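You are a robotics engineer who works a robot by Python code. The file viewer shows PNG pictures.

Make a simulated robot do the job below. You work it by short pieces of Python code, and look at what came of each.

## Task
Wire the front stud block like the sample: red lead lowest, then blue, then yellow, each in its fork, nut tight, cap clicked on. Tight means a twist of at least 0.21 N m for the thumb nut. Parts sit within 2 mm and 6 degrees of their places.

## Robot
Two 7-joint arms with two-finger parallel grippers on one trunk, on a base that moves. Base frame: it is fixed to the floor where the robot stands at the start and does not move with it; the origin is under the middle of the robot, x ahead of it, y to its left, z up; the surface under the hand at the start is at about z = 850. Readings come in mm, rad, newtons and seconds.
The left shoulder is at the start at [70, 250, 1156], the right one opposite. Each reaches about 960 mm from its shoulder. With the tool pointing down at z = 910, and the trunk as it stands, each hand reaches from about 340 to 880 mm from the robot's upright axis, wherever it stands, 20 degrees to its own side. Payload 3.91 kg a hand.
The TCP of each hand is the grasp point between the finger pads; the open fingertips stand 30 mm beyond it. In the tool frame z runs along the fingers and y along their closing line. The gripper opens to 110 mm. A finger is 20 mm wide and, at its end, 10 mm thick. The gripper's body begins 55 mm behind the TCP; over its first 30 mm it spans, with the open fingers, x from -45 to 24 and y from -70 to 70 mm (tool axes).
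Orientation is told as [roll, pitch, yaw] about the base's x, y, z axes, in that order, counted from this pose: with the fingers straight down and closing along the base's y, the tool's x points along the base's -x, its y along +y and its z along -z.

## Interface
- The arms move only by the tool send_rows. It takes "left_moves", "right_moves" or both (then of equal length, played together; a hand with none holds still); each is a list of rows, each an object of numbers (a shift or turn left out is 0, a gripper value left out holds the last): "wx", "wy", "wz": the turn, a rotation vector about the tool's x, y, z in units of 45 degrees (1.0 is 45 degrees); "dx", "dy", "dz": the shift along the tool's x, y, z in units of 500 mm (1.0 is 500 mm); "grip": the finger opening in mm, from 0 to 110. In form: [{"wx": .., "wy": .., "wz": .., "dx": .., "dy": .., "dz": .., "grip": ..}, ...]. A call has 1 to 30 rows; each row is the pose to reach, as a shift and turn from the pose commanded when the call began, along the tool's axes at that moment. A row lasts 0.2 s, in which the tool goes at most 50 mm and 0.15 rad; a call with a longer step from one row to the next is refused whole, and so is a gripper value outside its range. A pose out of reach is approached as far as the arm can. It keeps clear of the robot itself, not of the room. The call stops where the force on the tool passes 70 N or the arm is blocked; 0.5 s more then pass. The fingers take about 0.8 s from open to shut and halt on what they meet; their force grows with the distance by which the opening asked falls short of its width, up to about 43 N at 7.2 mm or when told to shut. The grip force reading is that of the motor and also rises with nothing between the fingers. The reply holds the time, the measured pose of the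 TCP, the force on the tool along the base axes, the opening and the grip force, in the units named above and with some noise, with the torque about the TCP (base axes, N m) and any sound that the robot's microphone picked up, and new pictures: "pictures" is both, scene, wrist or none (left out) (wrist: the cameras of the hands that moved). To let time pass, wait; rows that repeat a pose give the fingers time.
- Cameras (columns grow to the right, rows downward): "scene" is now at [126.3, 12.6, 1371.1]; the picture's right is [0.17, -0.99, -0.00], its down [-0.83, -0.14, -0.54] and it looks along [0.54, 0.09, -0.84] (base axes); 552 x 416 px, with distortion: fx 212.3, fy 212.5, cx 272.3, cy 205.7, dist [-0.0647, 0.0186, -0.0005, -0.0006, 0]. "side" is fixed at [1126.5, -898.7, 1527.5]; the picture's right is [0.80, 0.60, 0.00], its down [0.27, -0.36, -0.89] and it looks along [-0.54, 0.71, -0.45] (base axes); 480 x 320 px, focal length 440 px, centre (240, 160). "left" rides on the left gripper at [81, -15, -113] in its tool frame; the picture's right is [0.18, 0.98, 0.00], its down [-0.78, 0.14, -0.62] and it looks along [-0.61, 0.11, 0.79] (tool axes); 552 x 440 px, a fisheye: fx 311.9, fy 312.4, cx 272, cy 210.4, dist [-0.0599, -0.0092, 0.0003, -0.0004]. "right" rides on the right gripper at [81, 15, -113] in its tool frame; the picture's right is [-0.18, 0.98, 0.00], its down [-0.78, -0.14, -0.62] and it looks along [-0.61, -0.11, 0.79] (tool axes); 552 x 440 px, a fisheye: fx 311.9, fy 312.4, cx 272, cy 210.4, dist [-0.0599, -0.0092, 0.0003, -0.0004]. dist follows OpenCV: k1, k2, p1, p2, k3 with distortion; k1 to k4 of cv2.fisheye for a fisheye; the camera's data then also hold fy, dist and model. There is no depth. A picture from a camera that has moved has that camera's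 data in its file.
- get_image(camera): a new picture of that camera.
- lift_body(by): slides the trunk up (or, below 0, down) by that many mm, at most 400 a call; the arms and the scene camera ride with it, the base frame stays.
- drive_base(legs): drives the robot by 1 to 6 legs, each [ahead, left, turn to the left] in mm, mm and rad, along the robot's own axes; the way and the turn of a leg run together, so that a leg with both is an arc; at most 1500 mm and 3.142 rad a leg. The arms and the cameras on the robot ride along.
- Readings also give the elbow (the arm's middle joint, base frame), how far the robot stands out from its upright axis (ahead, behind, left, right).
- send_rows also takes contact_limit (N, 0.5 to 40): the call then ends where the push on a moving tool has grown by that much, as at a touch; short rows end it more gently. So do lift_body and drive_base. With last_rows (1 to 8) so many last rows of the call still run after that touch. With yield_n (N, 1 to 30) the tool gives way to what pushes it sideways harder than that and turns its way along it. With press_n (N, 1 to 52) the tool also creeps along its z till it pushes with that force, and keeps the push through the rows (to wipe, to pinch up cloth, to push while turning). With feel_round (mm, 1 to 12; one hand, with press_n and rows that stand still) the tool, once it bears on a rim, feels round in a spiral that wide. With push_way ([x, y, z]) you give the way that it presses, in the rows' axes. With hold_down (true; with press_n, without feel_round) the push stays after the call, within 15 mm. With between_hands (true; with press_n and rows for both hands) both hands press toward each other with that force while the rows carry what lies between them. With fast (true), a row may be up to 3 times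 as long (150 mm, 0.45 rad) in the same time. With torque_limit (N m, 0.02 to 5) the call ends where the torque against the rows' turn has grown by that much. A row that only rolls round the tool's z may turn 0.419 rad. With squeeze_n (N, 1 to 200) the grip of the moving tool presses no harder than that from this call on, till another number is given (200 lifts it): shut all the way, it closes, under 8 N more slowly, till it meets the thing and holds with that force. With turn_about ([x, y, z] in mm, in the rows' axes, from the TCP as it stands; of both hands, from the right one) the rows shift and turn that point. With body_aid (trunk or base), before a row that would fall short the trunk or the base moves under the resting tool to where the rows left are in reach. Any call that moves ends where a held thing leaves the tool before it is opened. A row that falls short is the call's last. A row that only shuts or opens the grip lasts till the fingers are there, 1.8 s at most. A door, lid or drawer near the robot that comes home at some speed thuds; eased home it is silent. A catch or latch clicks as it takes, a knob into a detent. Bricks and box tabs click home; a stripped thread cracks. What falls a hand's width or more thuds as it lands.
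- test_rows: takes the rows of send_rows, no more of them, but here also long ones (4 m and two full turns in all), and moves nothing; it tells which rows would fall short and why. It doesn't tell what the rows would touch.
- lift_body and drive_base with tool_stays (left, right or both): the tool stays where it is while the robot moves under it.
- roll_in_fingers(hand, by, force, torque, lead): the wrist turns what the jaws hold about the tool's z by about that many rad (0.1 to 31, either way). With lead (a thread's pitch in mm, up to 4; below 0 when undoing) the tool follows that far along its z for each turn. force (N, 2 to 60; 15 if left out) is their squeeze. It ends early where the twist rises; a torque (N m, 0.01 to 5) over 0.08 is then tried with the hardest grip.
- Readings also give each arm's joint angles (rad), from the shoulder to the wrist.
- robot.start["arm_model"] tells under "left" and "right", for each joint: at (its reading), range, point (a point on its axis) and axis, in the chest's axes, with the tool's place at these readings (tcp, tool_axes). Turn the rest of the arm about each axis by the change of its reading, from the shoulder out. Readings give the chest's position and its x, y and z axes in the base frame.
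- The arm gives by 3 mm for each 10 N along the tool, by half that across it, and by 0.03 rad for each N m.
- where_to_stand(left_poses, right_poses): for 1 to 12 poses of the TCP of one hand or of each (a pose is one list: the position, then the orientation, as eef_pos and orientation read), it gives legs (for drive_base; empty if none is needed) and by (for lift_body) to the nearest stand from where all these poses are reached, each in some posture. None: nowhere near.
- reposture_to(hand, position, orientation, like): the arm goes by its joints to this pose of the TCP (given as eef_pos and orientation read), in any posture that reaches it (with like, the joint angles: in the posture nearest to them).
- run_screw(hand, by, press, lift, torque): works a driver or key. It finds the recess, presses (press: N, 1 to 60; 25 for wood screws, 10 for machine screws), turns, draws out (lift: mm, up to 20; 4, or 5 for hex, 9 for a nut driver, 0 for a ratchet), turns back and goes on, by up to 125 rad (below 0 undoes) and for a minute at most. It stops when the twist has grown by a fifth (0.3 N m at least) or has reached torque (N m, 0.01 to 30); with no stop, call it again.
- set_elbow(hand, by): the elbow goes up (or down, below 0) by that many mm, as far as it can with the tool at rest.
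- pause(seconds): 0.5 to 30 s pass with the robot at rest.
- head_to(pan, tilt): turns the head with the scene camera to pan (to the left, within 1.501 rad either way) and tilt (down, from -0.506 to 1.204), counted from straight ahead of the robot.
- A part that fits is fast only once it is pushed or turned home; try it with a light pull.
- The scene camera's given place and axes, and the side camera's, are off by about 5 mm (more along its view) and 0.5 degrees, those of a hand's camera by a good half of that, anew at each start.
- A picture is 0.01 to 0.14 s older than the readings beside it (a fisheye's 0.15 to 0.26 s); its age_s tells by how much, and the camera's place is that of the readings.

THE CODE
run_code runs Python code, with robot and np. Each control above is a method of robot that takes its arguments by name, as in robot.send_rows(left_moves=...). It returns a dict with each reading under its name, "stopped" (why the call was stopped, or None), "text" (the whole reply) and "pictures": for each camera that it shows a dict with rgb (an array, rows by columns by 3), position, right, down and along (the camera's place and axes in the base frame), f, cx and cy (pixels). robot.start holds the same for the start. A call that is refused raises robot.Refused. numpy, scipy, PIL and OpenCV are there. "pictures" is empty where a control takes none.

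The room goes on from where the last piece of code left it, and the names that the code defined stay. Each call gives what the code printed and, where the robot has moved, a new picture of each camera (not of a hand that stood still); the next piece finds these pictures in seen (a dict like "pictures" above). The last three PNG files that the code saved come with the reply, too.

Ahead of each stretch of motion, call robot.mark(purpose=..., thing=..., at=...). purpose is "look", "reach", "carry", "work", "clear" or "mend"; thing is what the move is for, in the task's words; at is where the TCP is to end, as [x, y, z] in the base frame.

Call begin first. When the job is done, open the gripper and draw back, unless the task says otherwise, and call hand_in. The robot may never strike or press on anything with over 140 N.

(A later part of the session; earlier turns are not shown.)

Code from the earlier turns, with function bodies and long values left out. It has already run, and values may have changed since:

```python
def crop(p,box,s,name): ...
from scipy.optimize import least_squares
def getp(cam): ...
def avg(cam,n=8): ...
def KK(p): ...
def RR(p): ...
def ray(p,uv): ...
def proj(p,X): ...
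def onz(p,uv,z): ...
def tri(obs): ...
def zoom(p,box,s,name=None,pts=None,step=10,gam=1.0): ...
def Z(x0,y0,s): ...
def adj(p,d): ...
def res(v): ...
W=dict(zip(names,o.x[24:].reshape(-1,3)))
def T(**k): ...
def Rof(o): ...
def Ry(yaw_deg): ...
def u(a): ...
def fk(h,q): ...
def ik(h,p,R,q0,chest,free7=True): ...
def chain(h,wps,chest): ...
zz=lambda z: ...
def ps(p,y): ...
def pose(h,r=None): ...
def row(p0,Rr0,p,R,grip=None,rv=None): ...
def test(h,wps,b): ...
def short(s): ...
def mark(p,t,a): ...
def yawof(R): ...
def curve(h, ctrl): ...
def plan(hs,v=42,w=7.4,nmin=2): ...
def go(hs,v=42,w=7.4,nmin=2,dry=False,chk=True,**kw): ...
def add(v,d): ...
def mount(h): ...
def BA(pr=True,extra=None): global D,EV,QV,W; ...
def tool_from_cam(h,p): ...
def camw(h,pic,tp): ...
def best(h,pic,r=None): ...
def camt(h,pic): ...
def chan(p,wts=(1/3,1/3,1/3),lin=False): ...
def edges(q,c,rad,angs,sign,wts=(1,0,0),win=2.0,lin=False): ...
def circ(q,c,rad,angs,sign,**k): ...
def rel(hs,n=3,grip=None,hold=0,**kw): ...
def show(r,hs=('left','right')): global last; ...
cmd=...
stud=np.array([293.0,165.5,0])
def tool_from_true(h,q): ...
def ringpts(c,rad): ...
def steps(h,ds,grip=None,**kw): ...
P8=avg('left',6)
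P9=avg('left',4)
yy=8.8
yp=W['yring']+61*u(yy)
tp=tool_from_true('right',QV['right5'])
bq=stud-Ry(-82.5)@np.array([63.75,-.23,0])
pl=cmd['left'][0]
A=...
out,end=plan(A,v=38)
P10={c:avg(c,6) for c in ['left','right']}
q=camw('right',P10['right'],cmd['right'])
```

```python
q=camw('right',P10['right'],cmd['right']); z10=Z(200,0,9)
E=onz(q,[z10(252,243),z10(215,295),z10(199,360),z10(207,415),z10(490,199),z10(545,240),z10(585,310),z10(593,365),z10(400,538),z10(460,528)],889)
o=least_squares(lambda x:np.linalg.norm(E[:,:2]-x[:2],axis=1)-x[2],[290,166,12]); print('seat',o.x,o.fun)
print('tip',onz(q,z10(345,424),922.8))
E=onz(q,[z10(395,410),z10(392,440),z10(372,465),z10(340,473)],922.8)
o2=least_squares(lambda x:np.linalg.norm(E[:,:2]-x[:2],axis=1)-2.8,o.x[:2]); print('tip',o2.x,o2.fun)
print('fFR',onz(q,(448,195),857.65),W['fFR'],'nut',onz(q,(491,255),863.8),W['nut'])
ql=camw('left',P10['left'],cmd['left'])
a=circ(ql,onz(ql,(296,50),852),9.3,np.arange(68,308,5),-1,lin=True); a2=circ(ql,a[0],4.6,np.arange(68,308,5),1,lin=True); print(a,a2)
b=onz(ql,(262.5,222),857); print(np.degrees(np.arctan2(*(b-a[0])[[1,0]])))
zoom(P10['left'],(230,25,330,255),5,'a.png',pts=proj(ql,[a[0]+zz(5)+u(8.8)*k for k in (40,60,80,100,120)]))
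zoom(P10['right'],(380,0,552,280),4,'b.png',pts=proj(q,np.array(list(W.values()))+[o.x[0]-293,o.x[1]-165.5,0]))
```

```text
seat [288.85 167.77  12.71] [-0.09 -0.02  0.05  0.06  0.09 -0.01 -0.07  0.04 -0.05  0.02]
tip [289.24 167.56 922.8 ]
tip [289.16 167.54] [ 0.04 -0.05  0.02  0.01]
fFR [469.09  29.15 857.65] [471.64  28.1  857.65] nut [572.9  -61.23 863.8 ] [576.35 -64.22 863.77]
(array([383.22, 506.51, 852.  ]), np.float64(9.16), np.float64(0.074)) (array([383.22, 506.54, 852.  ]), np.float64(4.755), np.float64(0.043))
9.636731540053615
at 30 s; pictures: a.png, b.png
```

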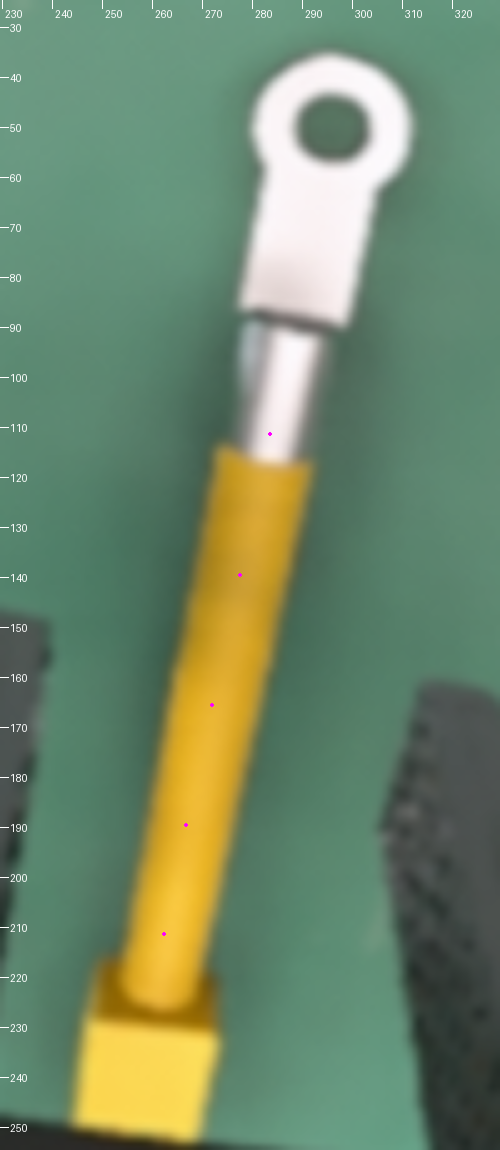

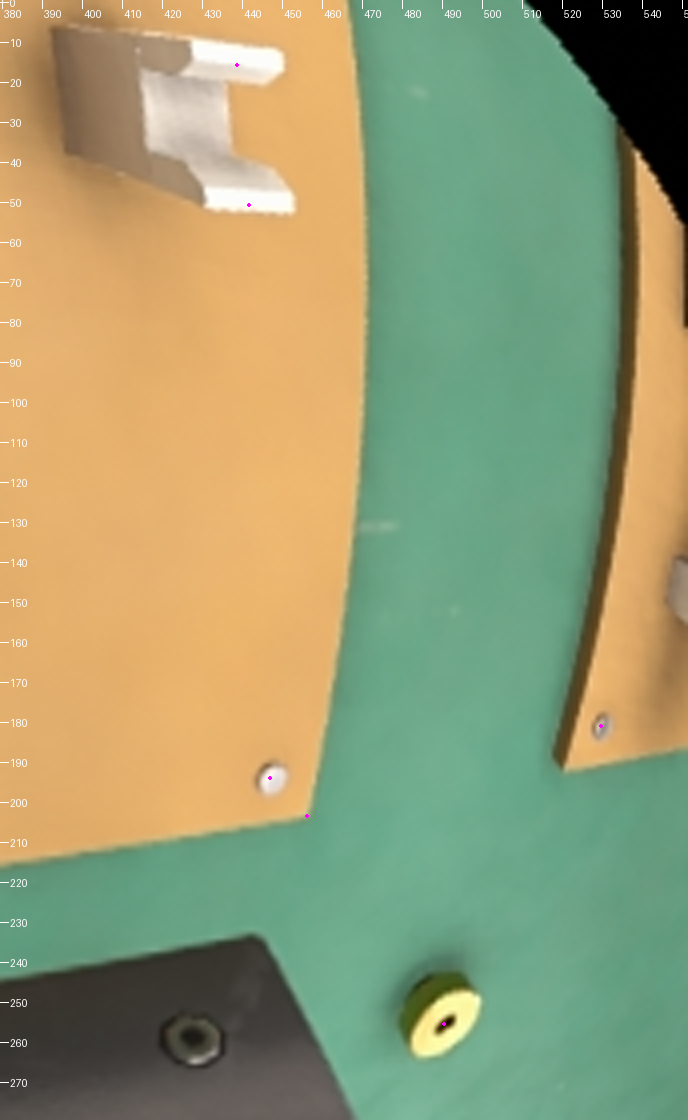

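```python
yy=9.5; yp=a[0]+61*u(yy); yp[2]=882.5
pr=cmd['right'][0]
r=go({'left':([(yp+zz(25),yy),(yp,yy)],None),'right':([(pr+[-3.95,2.1,-2],-82.5)],None)},v=12)
P11={c:avg(c,6) for c in ['left','right']}
q=camw('right',P11['right'],cmd['right']); sR=np.array([289.05,167.6,0])
zoom(P11['right'],(200,0,300,110),9,'a.png',pts=proj(q,np.r_[ringpts(sR+zz(889),12.6),[sR+zz(922.8)]]))
q=camt('left',P11['left']); c=onz(q,(298,60),30)
print(circ(q,c,9.3,np.arange(-120,121,5),-1,lin=True),circ(q,c,4.6,np.arange(-120,121,5),1,lin=True))
```

```text
t 31.0 stopped: None
  left [442.6 517.5 884.5] [-0.17  0.    9.63] F [0.9, 0.4, 0.0] T [0.0, -0.01, 0.0] gap 38.5 0.1 q [ 1.29  1.29 -1.66  1.6  -1.67  1.21 -2.65]
  right [298.1 103.7 960.4] [ -0.11   0.11 -82.28] F [-0.1, -0.4, -1.2] T [0.06, 0.03, 0.02] gap 10.5 32.1 q [ 1.25  0.02 -1.55  1.85 -1.88  1.67  0.1 ]
(array([61.27,  0.56, 30.  ]), np.float64(8.92), np.float64(0.168)) (array([61.22,  0.59, 30.  ]), np.float64(4.636), np.float64(0.026))
at 31 s; pictures: scene, right, left, side, a.png
```

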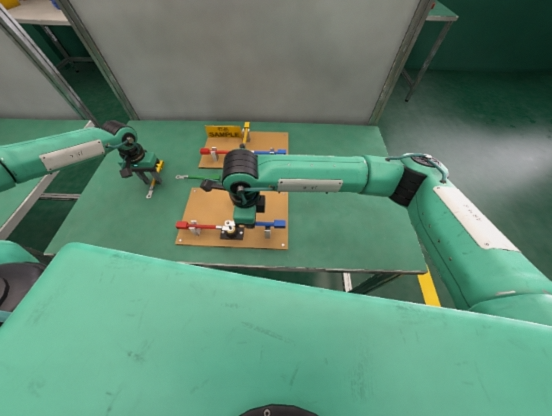

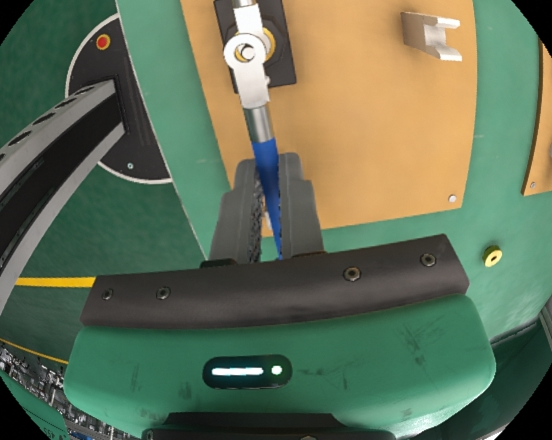

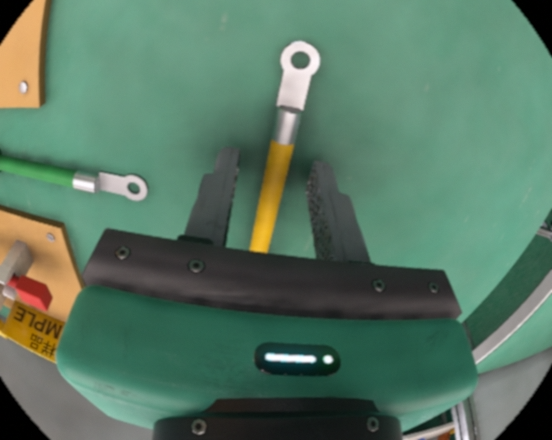

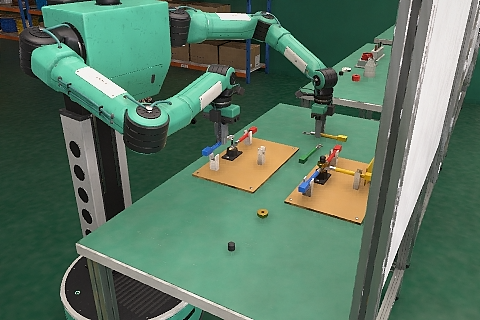

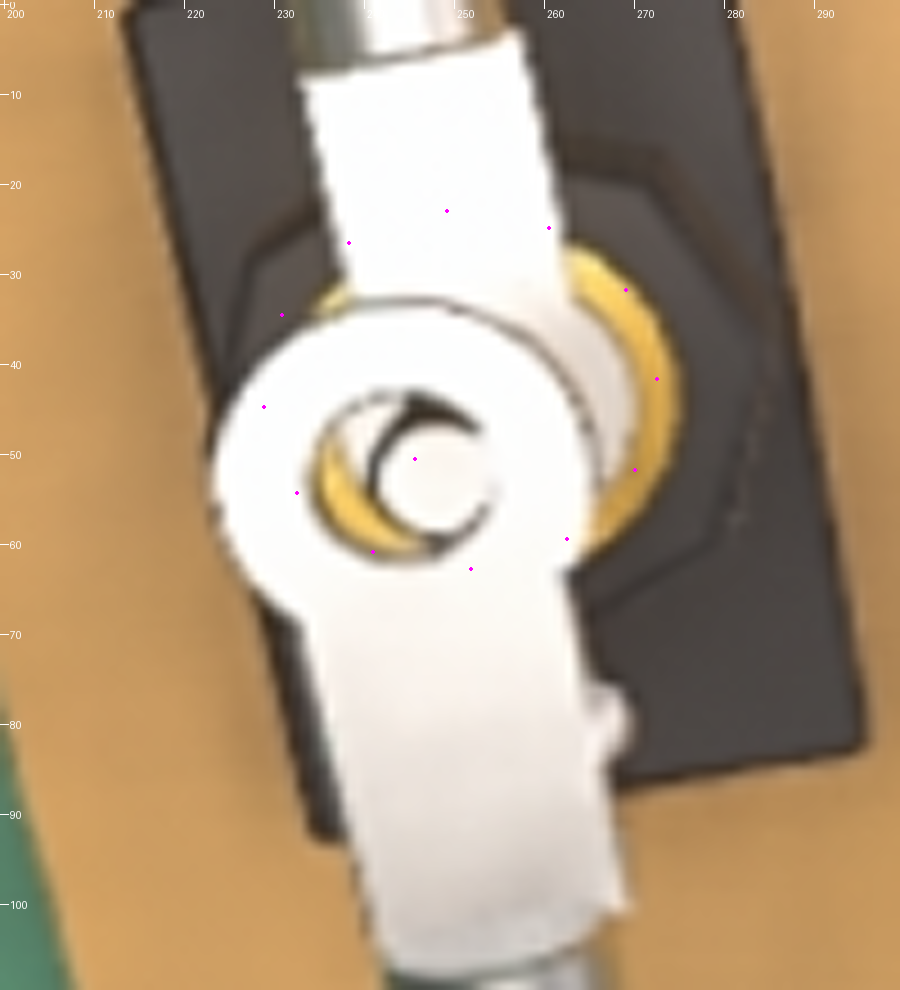

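```python
tR=onz(q,z10(437,478),922.8); ringR=cmd['right'][0]+cmd['right'][1]@[63.75,-.23,31]; d=tR-ringR; print(tR,ringR,d)
r=rel({'left':[0,.3,-2.5],'right':[d[0]*.85,d[1]*.85,-2]},n=2,contact_limit=3)
P12={c:avg(c,6) for c in ['left','right']}
q=camw('right',P12['right'],cmd['right']); ringR=cmd['right'][0]+cmd['right'][1]@[63.75,-.23,31]; ringR[2]=0
zoom(P12['right'],(200,0,300,110),9,'a.png',pts=proj(q,np.r_[ringpts(ringR+zz(889),12.6),ringpts(ringR+zz(922.8),2.9)]))
q=camt('left',P12['left']); c=onz(q,(298,60),30)
print(circ(q,c,9.3,np.arange(-120,121,5),-1,lin=True),circ(q,c,4.6,np.arange(-120,121,5),1,lin=True))
```

```text
[-81.86 -67.39 922.8 ] [289.05 167.6  930.  ] [-370.91 -234.99   -7.2 ]
Traceback (most recent call last):
  File "code30", line 3, in <module>
    r=rel({'left':[0,.3,-2.5],'right':[d[0]*.85,d[1]*.85,-2]},n=2,contact_limit=3)
  File "code18", line 7, in rel
    r=robot.send_rows(**out,**kw)
Refused: row 1 steps farther than a row can; nothing moved
at 31 s; pictures: scene, side
```

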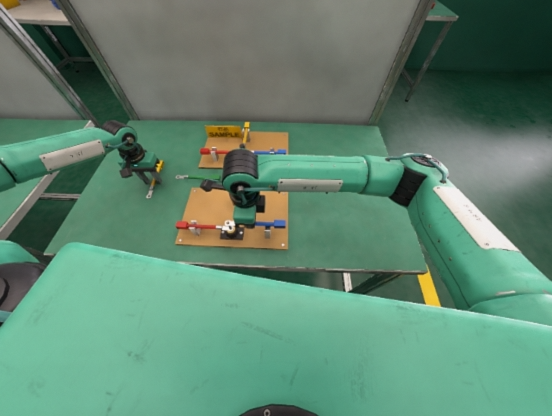

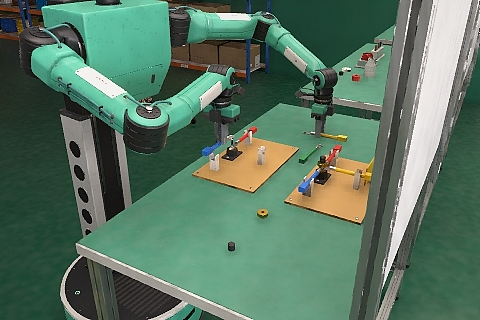

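```python
qr=camw('right',P11['right'],cmd['right'])
tR=onz(qr,z10(437,478),922.8); ringR=cmd['right'][0]+cmd['right'][1]@[63.75,-.23,31]; d=tR-ringR; print(tR,ringR,d)
assert np.linalg.norm(d[:2])<3
r=rel({'left':[0,.3,-2.5],'right':[d[0]*.85,d[1]*.85,-2]},n=2,contact_limit=3)
P12={c:avg(c,6) for c in ['left','right']}
qr=camw('right',P12['right'],cmd['right']); ringR=cmd['right'][0]+cmd['right'][1]@[63.75,-.23,31]; ringR[2]=0
zoom(P12['right'],(200,0,300,110),9,'a.png',pts=proj(qr,np.r_[ringpts(ringR+zz(889),12.6),ringpts(ringR+zz(922.8),2.9)]))
ql=camt('left',P12['left']); c=onz(ql,(298,60),30)
print(circ(ql,c,9.3,np.arange(-120,121,5),-1,lin=True),circ(ql,c,4.6,np.arange(-120,121,5),1,lin=True))
```

```text
[290.12 166.4  922.8 ] [289.05 167.6  930.  ] [ 1.07 -1.2  -7.2 ]
t 31.9 stopped: None
  left [442.1 516.3 882.8] [-0.17  0.    9.63] F [0.4, 0.0, 0.1] T [0.0, -0.01, 0.0] gap 38.5 0.0 q [ 1.29  1.29 -1.66  1.6  -1.67  1.2  -2.65]
  right [299.8 102.9 958.3] [ -0.11   0.11 -82.28] F [0.2, -0.9, -0.6] T [0.02, 0.01, -0.01] gap 10.5 31.5 q [ 1.25  0.02 -1.55  1.84 -1.88  1.67  0.1 ]
(array([60.81,  0.31, 30.  ]), np.float64(9.155), np.float64(0.146)) (array([60.71,  0.32, 30.  ]), np.float64(4.761), np.float64(0.03))
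at 32 s; pictures: scene, side, a.png
```

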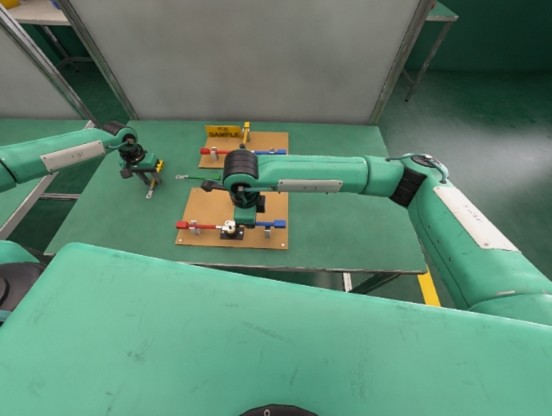

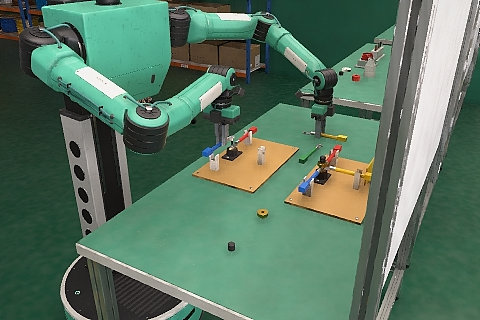

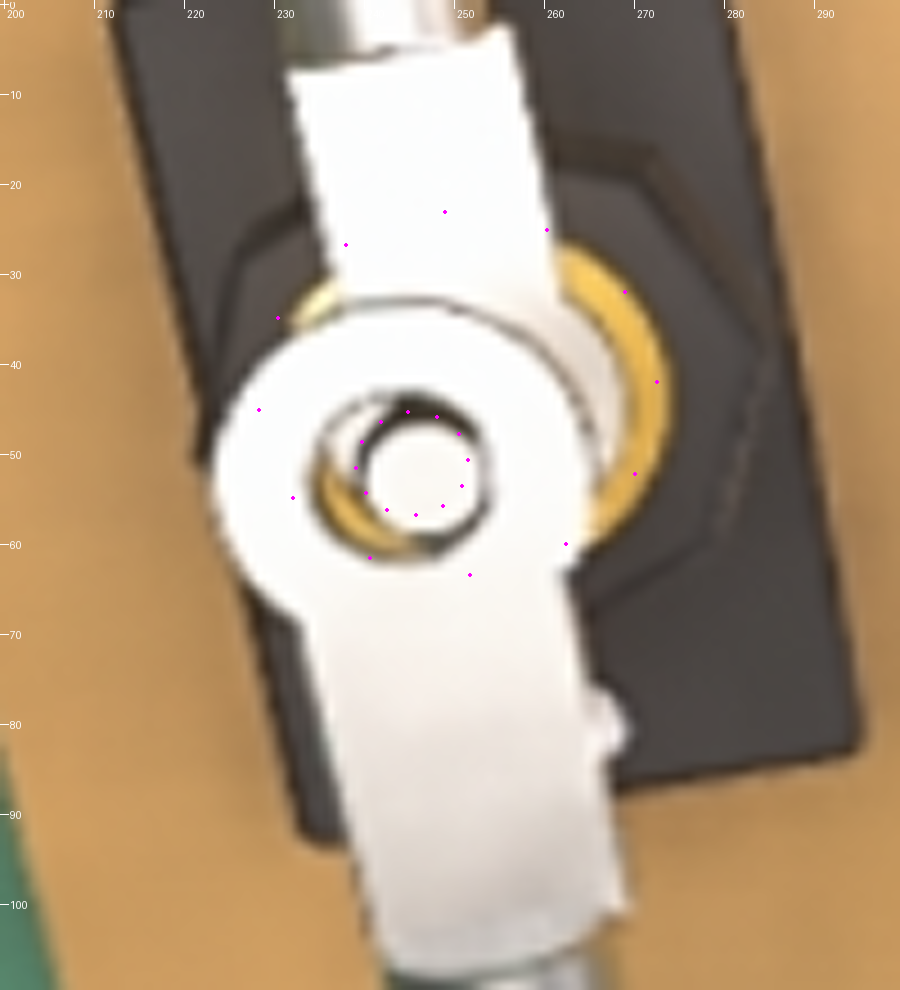

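```python
d=onz(qr,z10(424,477),922.8)-ringR; print(d); assert np.linalg.norm(d[:2])<2
c0=cmd['right']
r=steps('right',[[d[0],d[1],-z] for z in [.5,1.5,3,4.5,6,8,11,15,19,23,26,28,29.5,30.5,31.3,32.1,32.9,33.7,34.5,35.3,36.1]],contact_limit=2.5)
P13=avg('right',6); print(tool_from_cam('right',P13)[0])
zoom(P13,(195,0,305,125),8,'a.png')
zoom(avg('side',4),(190,105,280,175),10,'b.png')
```

```text
[  0.58  -0.8  922.8 ]
t 34.4 stopped: stopped in row 10 (right hand): the force on the tool changed by as much as was asked; the commanded pose now lies on the row's line, as far along as the tool got
  right [298.  102.  945.7] [  0.11   0.17 -82.68] F [0.2, 1.2, -0.6] T [0.05, 0.02, -0.04] gap 10.5 31.6 q [ 1.24  0.03 -1.57  1.84 -1.9   1.64  0.1 ]
   stopped in row 10 (right hand) : the force on the tool changed by as much as was asked; the commanded pose now lies on the row's line, as far along as the tool got
[299.57 101.58 945.29]
at 34 s; pictures: scene, right, side, a.png, b.png
```

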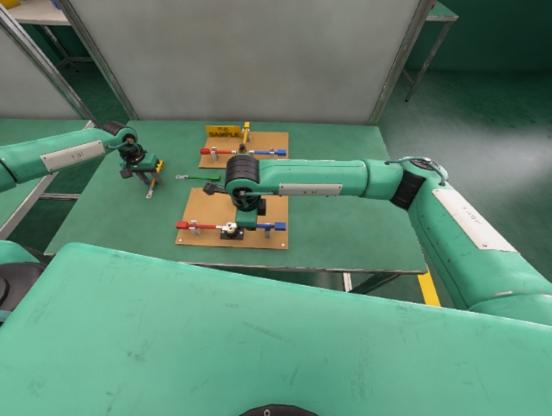

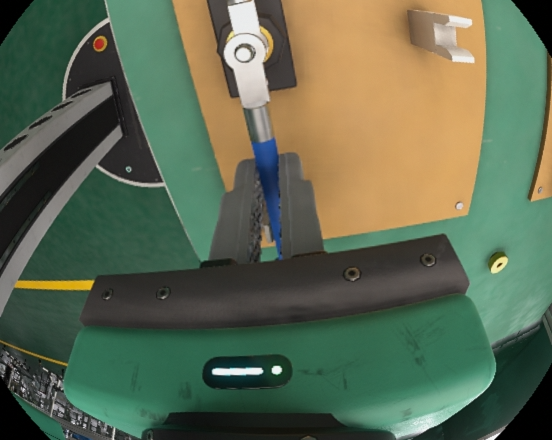

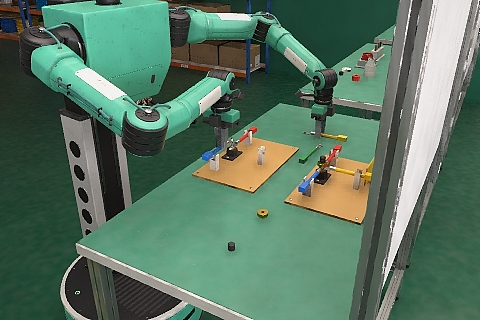

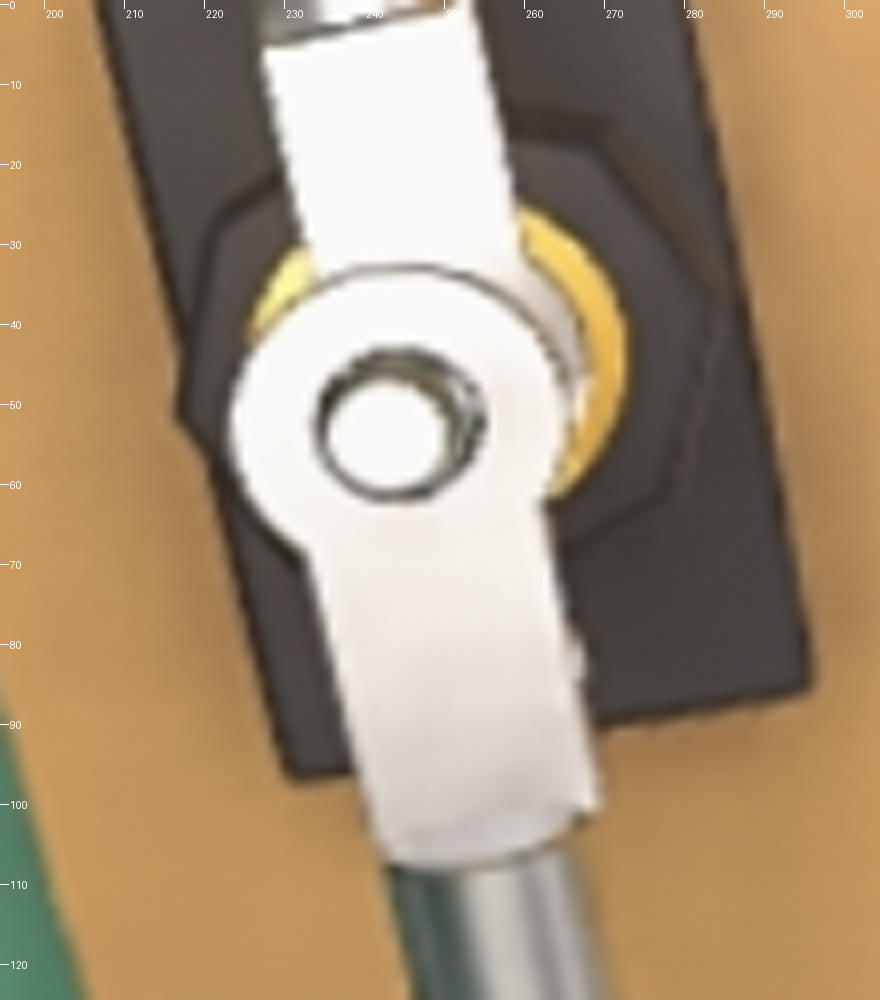

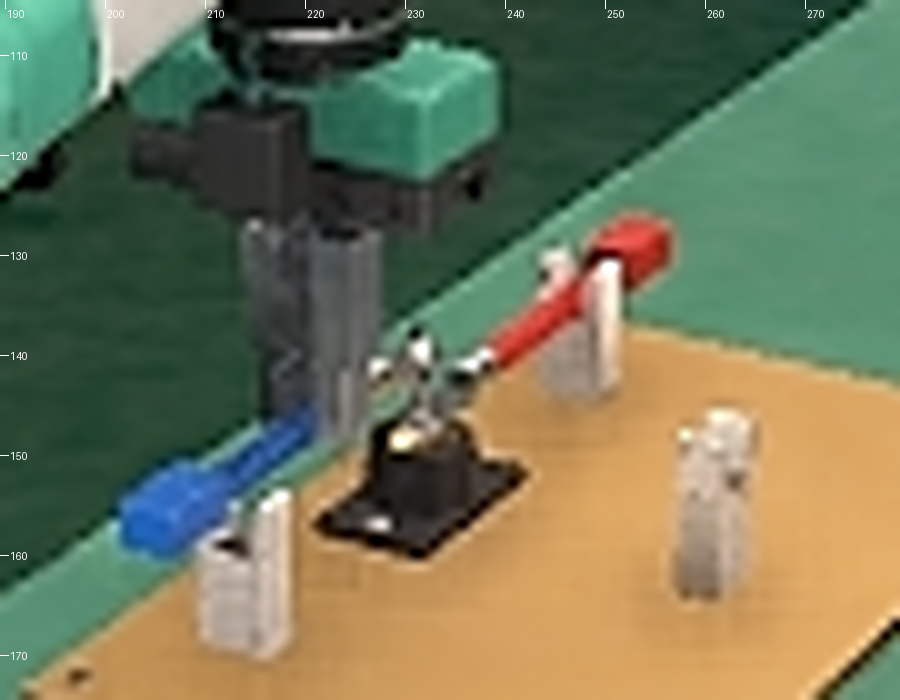

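```python
Ps=avg('scene',6); Pd=avg('side',6)
tp=best('right',P13); qr=camw('right',P13,tp); z13=Z(195,0,8)
tip=onz(qr,z13(386,435),922.8); rg=onz(qr,z13(401,424),tp[0][2]-31)
E=onz(qr,[z13(253,320),z13(275,272),z13(302,245),z13(520,205),z13(580,248),z13(620,320),z13(627,380),z13(600,455),z13(556,497)],889)
o=least_squares(lambda x:np.linalg.norm(E[:,:2]-x[:2],axis=1)-x[2],[290,166,12]); print('seat',o.x,'tip',tip,'ring',rg,tp[0],yawof(tp[1]))
print('fFR',onz(qr,(459,205.5),857.65),W['fFR'])
line=[stud+u(-82.4)*k+zz(919) for k in (80,100,120,140,160)]
zoom(Ps,(230,205,300,250),14,'a.png',pts=proj(adj(Ps,D['scene']),line+[W['fkRn'],W['fkRf']]))
zoom(Pd,(190,130,250,175),16,'b.png',pts=proj(adj(Pd,D['side']),line+[W['fkRn'],W['fkRf']]))
off=np.r_[o.x[:2]-stud[:2],0]
zoom(P13,(220,150,340,270),7,'c.png',pts=proj(qr,np.array(line+[W['fkRn'],W['fkRf']])+off))
```

```text
seat [290.8 165.7  12.6] tip [290.63 165.69 922.8 ] ring [290.67 165.11 914.49] [298.78 101.79 945.49] -82.76369160653623
fFR [470.22  28.71 857.65] [471.64  28.1  857.65]
at 34 s; pictures: a.png, b.png, c.png
```

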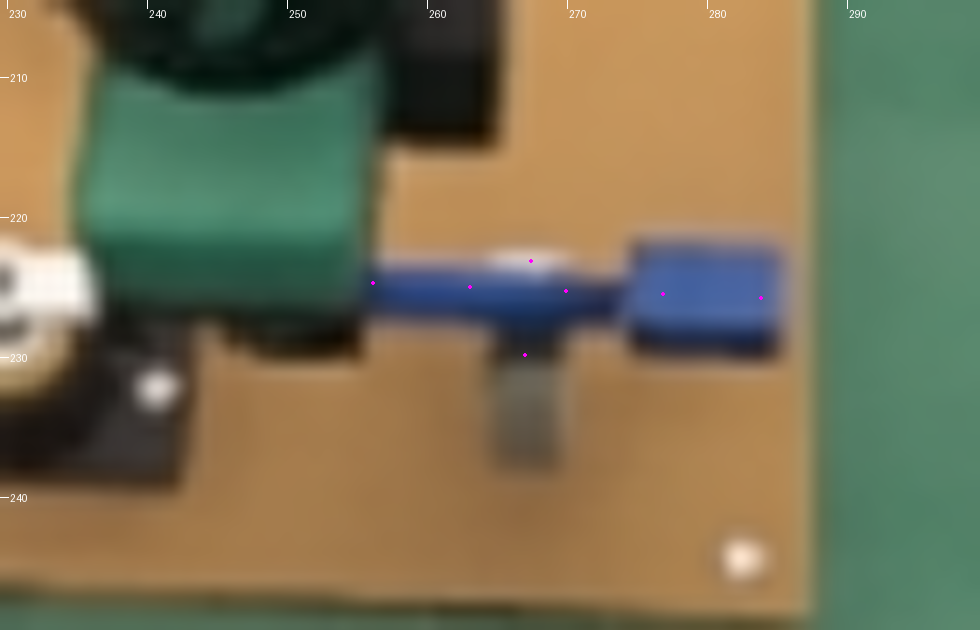

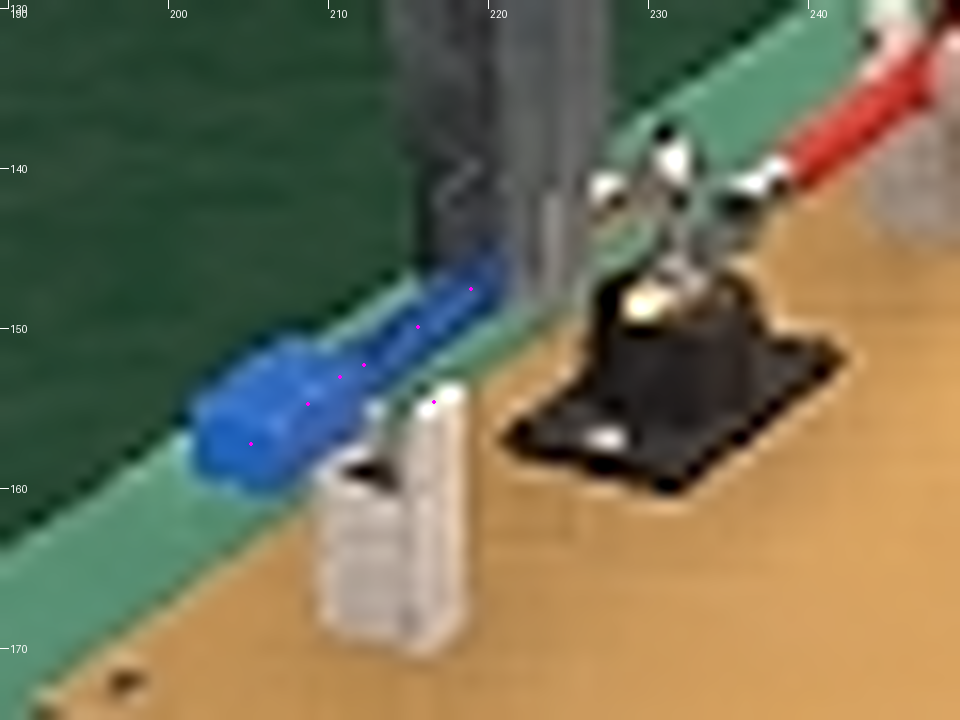

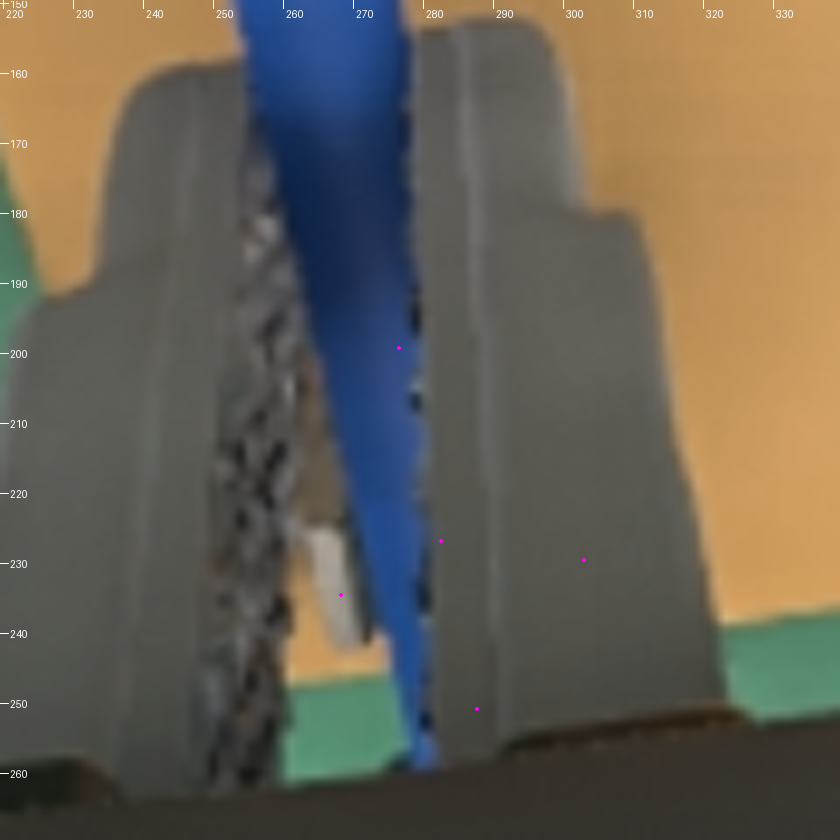

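```python
cmd['right']=tp
r=steps('right',[[0,.7,-z] for z in [.5,2,4,6.5,9,11.5,14,16,17.5,18.5,19.3,20.1,20.9,21.7,22.5]],contact_limit=3.5)
P14=avg('right',6); print(tool_from_cam('right',P14)[0])
zoom(P14,(195,0,305,125),8,'a.png')
zoom(avg('side',4),(190,105,280,175),10,'b.png')
```

```text
t 37.5 stopped: stopped in row 13 (right hand): the force on the tool changed by as much as was asked; the commanded pose now lies on the row's line, as far along as the tool got
  right [298.9 103.3 925.5] [  0.11   0.06 -82.68] F [0.0, 0.8, 1.0] T [-0.03, 0.0, 0.01] gap 10.5 31.9 q [ 1.21  0.03 -1.6   1.82 -1.93  1.62  0.09]
   stopped in row 13 (right hand) : the force on the tool changed by as much as was asked; the commanded pose now lies on the row's line, as far along as the tool got
[300.34 103.52 925.86]
at 38 s; pictures: scene, right, side, a.png, b.png
```

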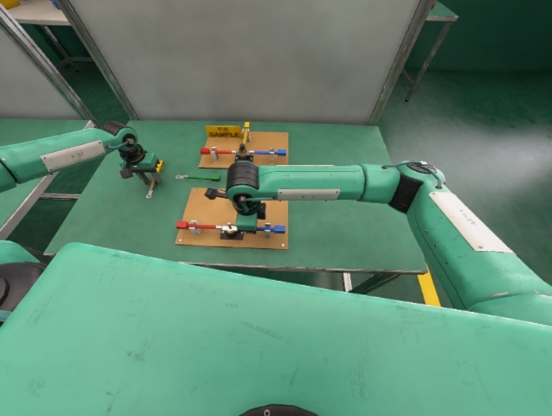

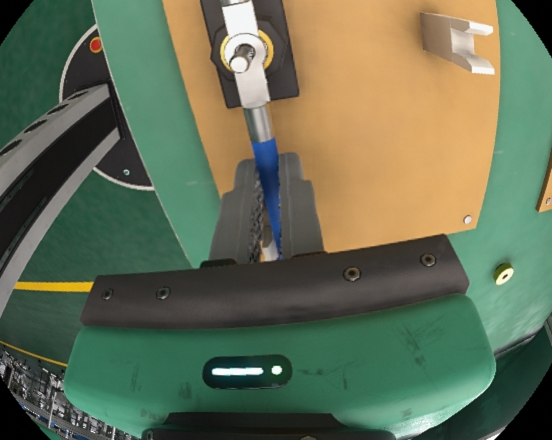

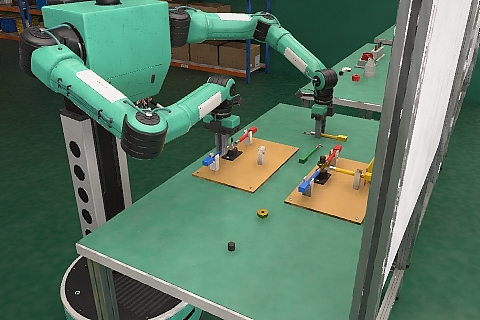

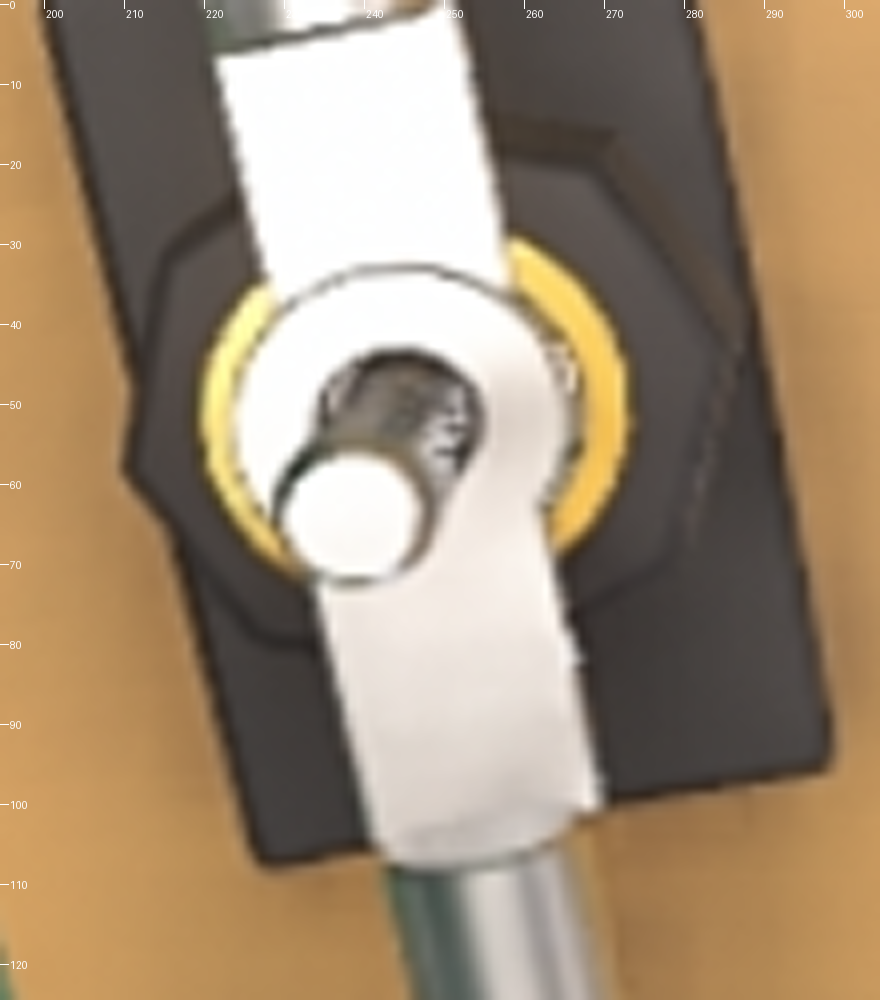

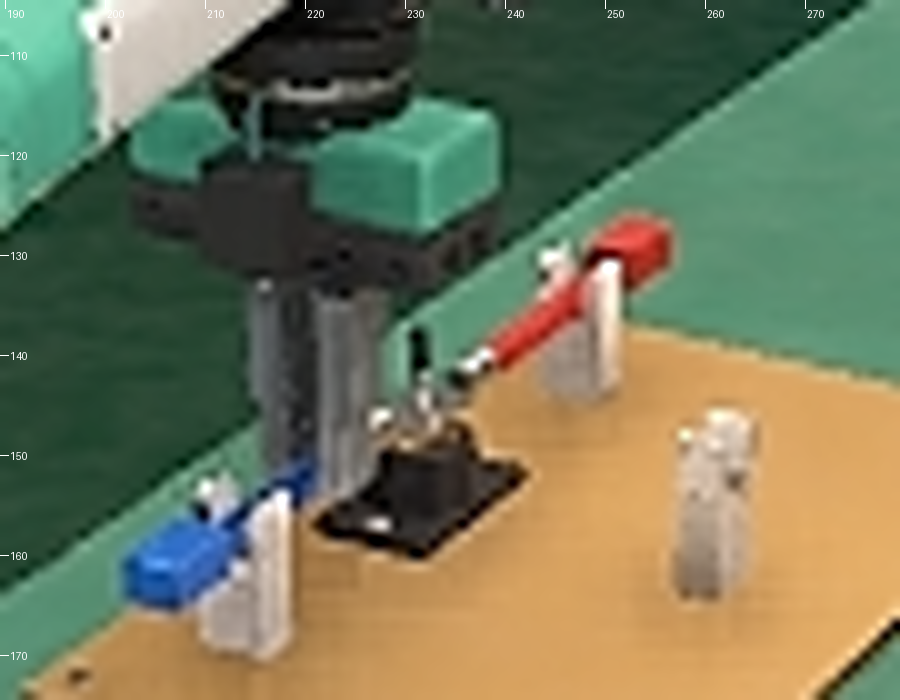

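```python
cmd['right']=best('right',P14)
mark('clear','blue lead',cmd['right'][0]+zz(60))
r=robot.send_rows(left_moves=[{'grip':0}],right_moves=[{'grip':52}],squeeze_n=35); show(r)
P15={c:avg(c,6) for c in ['left','right']}
zoom(P15['right'],(185,0,345,265),4,'b.png')
assert 9<r['left_finger_gap']<12
ql=camt('left',P15['left']); c=onz(ql,(298,60),30)
c1=circ(ql,c,9.3,np.arange(-120,121,5),-1,lin=True); c2=circ(ql,c,4.6,np.arange(-120,121,5),1,lin=True); print(c1,c2); ringY=(c1[0]+c2[0])/2
yq=stud-Ry(7.3)@np.r_[ringY[:2],0]; nut=W['nut'].copy(); nut[2]=0
pr=cmd['right'][0]; pl=cmd['left'][0]
mark('carry','yellow lead',yq+zz(929))
r=go({'left':([(pl+zz(40),yy),(pl+zz(110),yy),(yq+[10,40,1010],7.3),(yq+zz(975),7.3),(yq+zz(961),7.3)],None),
      'right':([(pr+zz(30),-82.7),(pr+zz(100),-82.7),(nut+[-20,10,1010],0),(nut+zz(925),7.4)],None)},v=36)
P16={c:avg(c,6) for c in ['left','right']}
ql=camw('left',P16['left'],cmd['left']); qr=camw('right',P16['right'],cmd['right'])
zoom(P16['left'],(235,5,355,115),8,'a.png',pts=proj(ql,np.r_[ringpts(stud+zz(889),12.3),ringpts(stud+zz(922.8),2.8)]))
zoom(P16['right'],(220,90,320,190),9,'c.png',pts=proj(qr,np.r_[ringpts(nut+zz(863.5),15),ringpts(nut+zz(850),15)]))
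```

```text
t 38.9 stopped: None
  left [441.7 516.1 883. ] [-0.23 -0.11  9.74] F [-0.1, 0.5, 0.6] T [0.0, 0.05, -0.02] gap 10.5 32.4 q [ 1.28  1.29 -1.66  1.6  -1.66  1.2  -2.65]
  right [299.1 103.5 925.6] [ -0.06   0.06 -82.74] F [0.9, -0.2, 0.3] T [-0.01, -0.02, 0.05] gap 52.3 0.1 q [ 1.22  0.03 -1.6   1.82 -1.93  1.62  0.09]
   left_mean force : [0.13, 0.13, 0.62]
   right_mean force : [0.1, -0.18, 0.04]
(array([61.03, -0.6 , 30.  ]), np.float64(9.188), np.float64(0.179)) (array([61.01, -0.58, 30.  ]), np.float64(4.768), np.float64(0.041))
t 42.7 stopped: None
  left [353.7 174.  962.9] [-0.23 -0.17  7.33] F [0.2, 0.5, -0.9] T [-0.01, 0.04, 0.0] gap 10.5 31.7 q [ 1.38  0.9  -1.63  2.22 -1.8   1.47 -1.68]
  right [577.4 -64.8 925.9] [-0.06  0.29  7.33] F [-0.1, 1.3, 0.2] T [0.02, -0.04, -0.01] gap 52.3 0.1 q [ 1.35  0.29 -1.56  1.29 -1.76  1.46 -2.26]
at 43 s; pictures: scene, right, left, side, b.png, a.png, c.png
```

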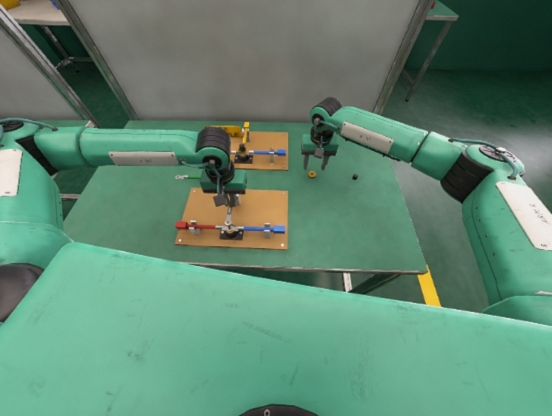

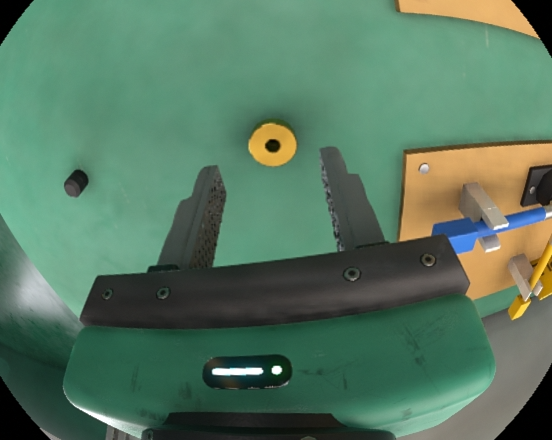

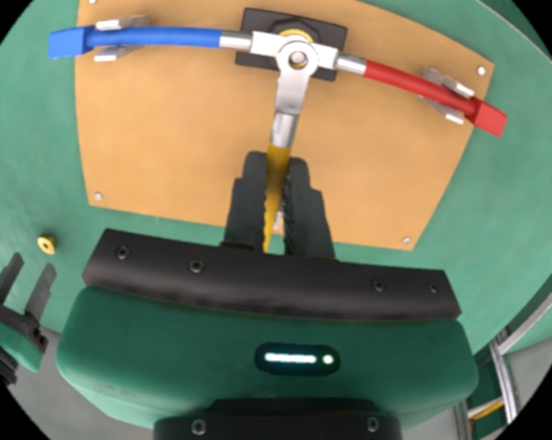

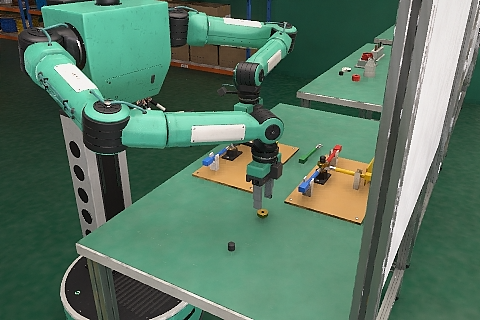

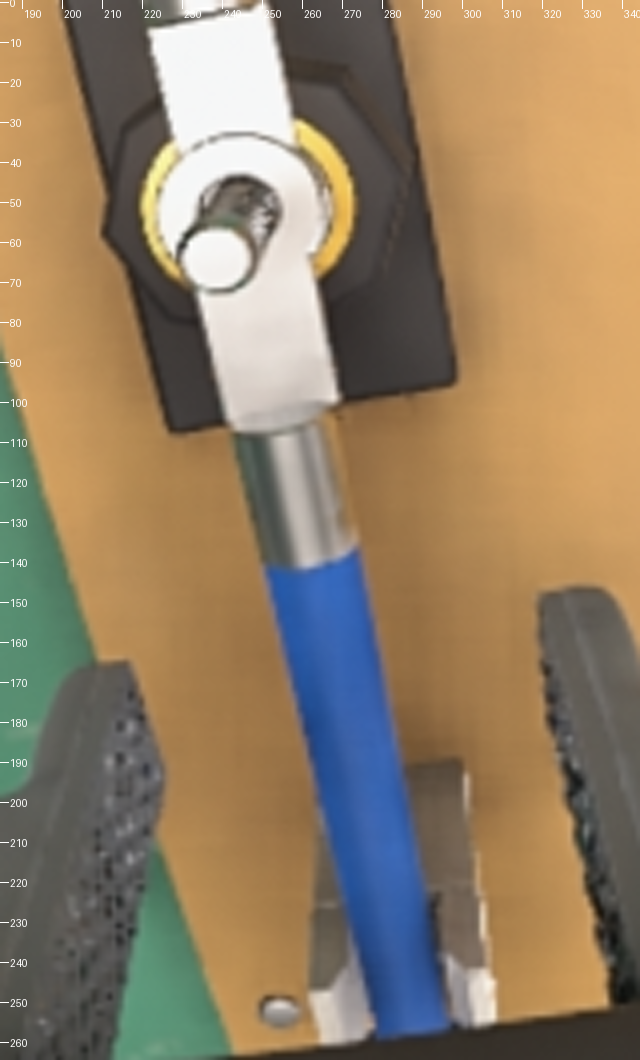

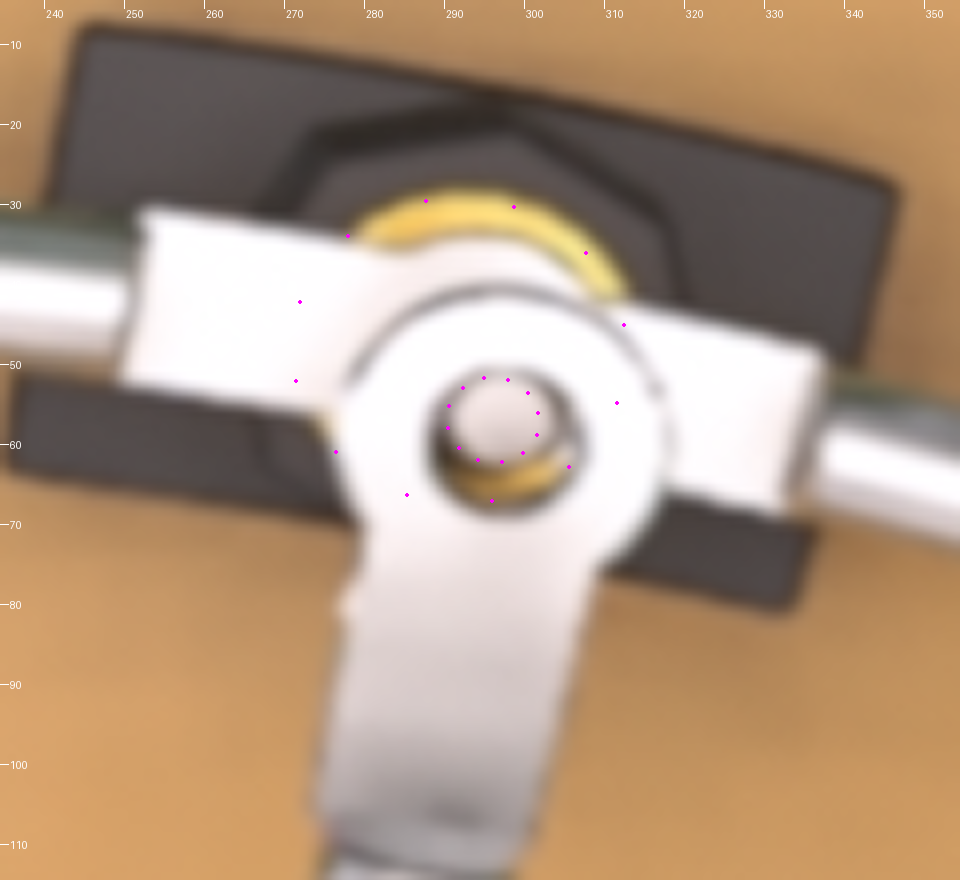

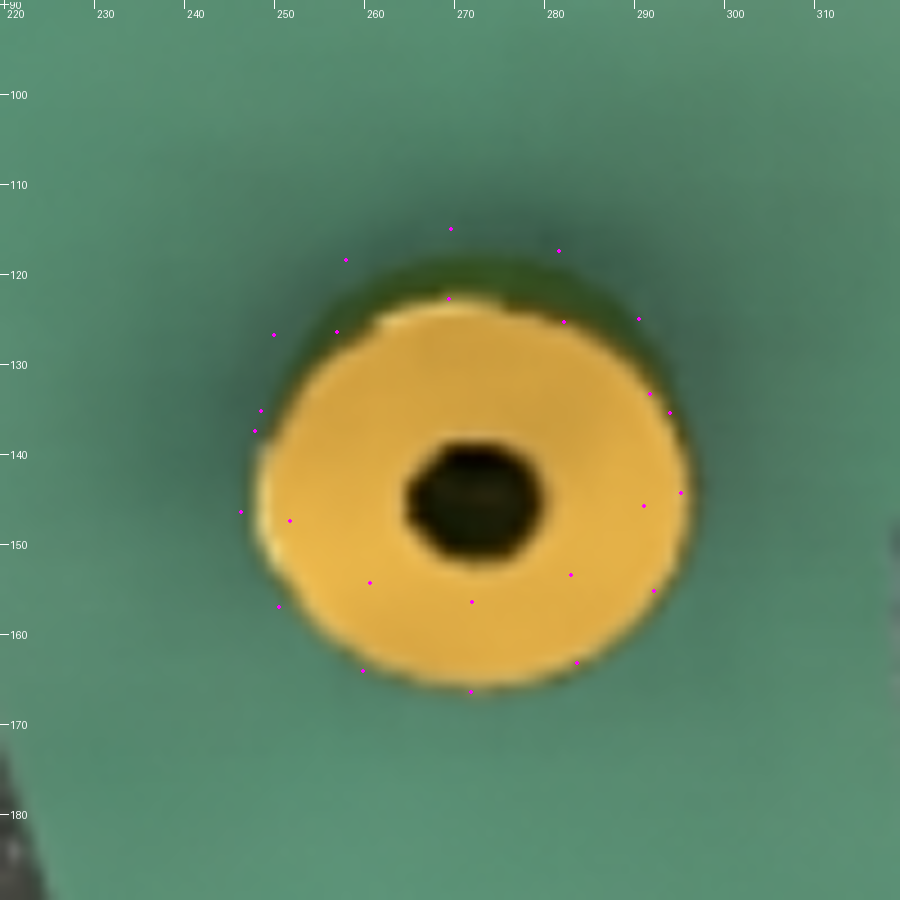

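```python
z16=Z(235,5,8)
d=onz(ql,z16(502,416),922.8)-stud; print(d); assert np.linalg.norm(d[:2])<2
r=steps('left',[[d[0],d[1],-z] for z in [1,3,4.5,6,7.5,9,11,14,17.5,21,24.5,27.5,29.5,31,32,32.8,33.6,34.4,35.2,36,36.8]],contact_limit=3)
P17=avg('left',6); print(tool_from_cam('left',P17)[0])
zoom(P17,(235,10,355,125),8,'a.png')
zoom(P14,(480,250,530,298),16,'b.png')
zoom(P16['left'],(25,220,75,268),16,'c.png')
```

```text
[ -0.44   0.41 922.8 ]
t 47.7 stopped: stopped in row 21 (left hand): the force on the tool changed by as much as was asked; the commanded pose now lies on the row's line, as far along as the tool got
  left [352.5 173.5 928.8] [-0.17 -0.17  7.22] F [-1.8, 1.9, -0.2] T [0.02, 0.01, -0.1] gap 10.5 31.8 q [ 1.32  0.89 -1.66  2.19 -1.87  1.43 -1.69]
   stopped in row 21 (left hand) : the force on the tool changed by as much as was asked; the commanded pose now lies on the row's line, as far along as the tool got
[352.33 173.77 927.67]
at 48 s; pictures: scene, left, side, a.png, b.png, c.png
```

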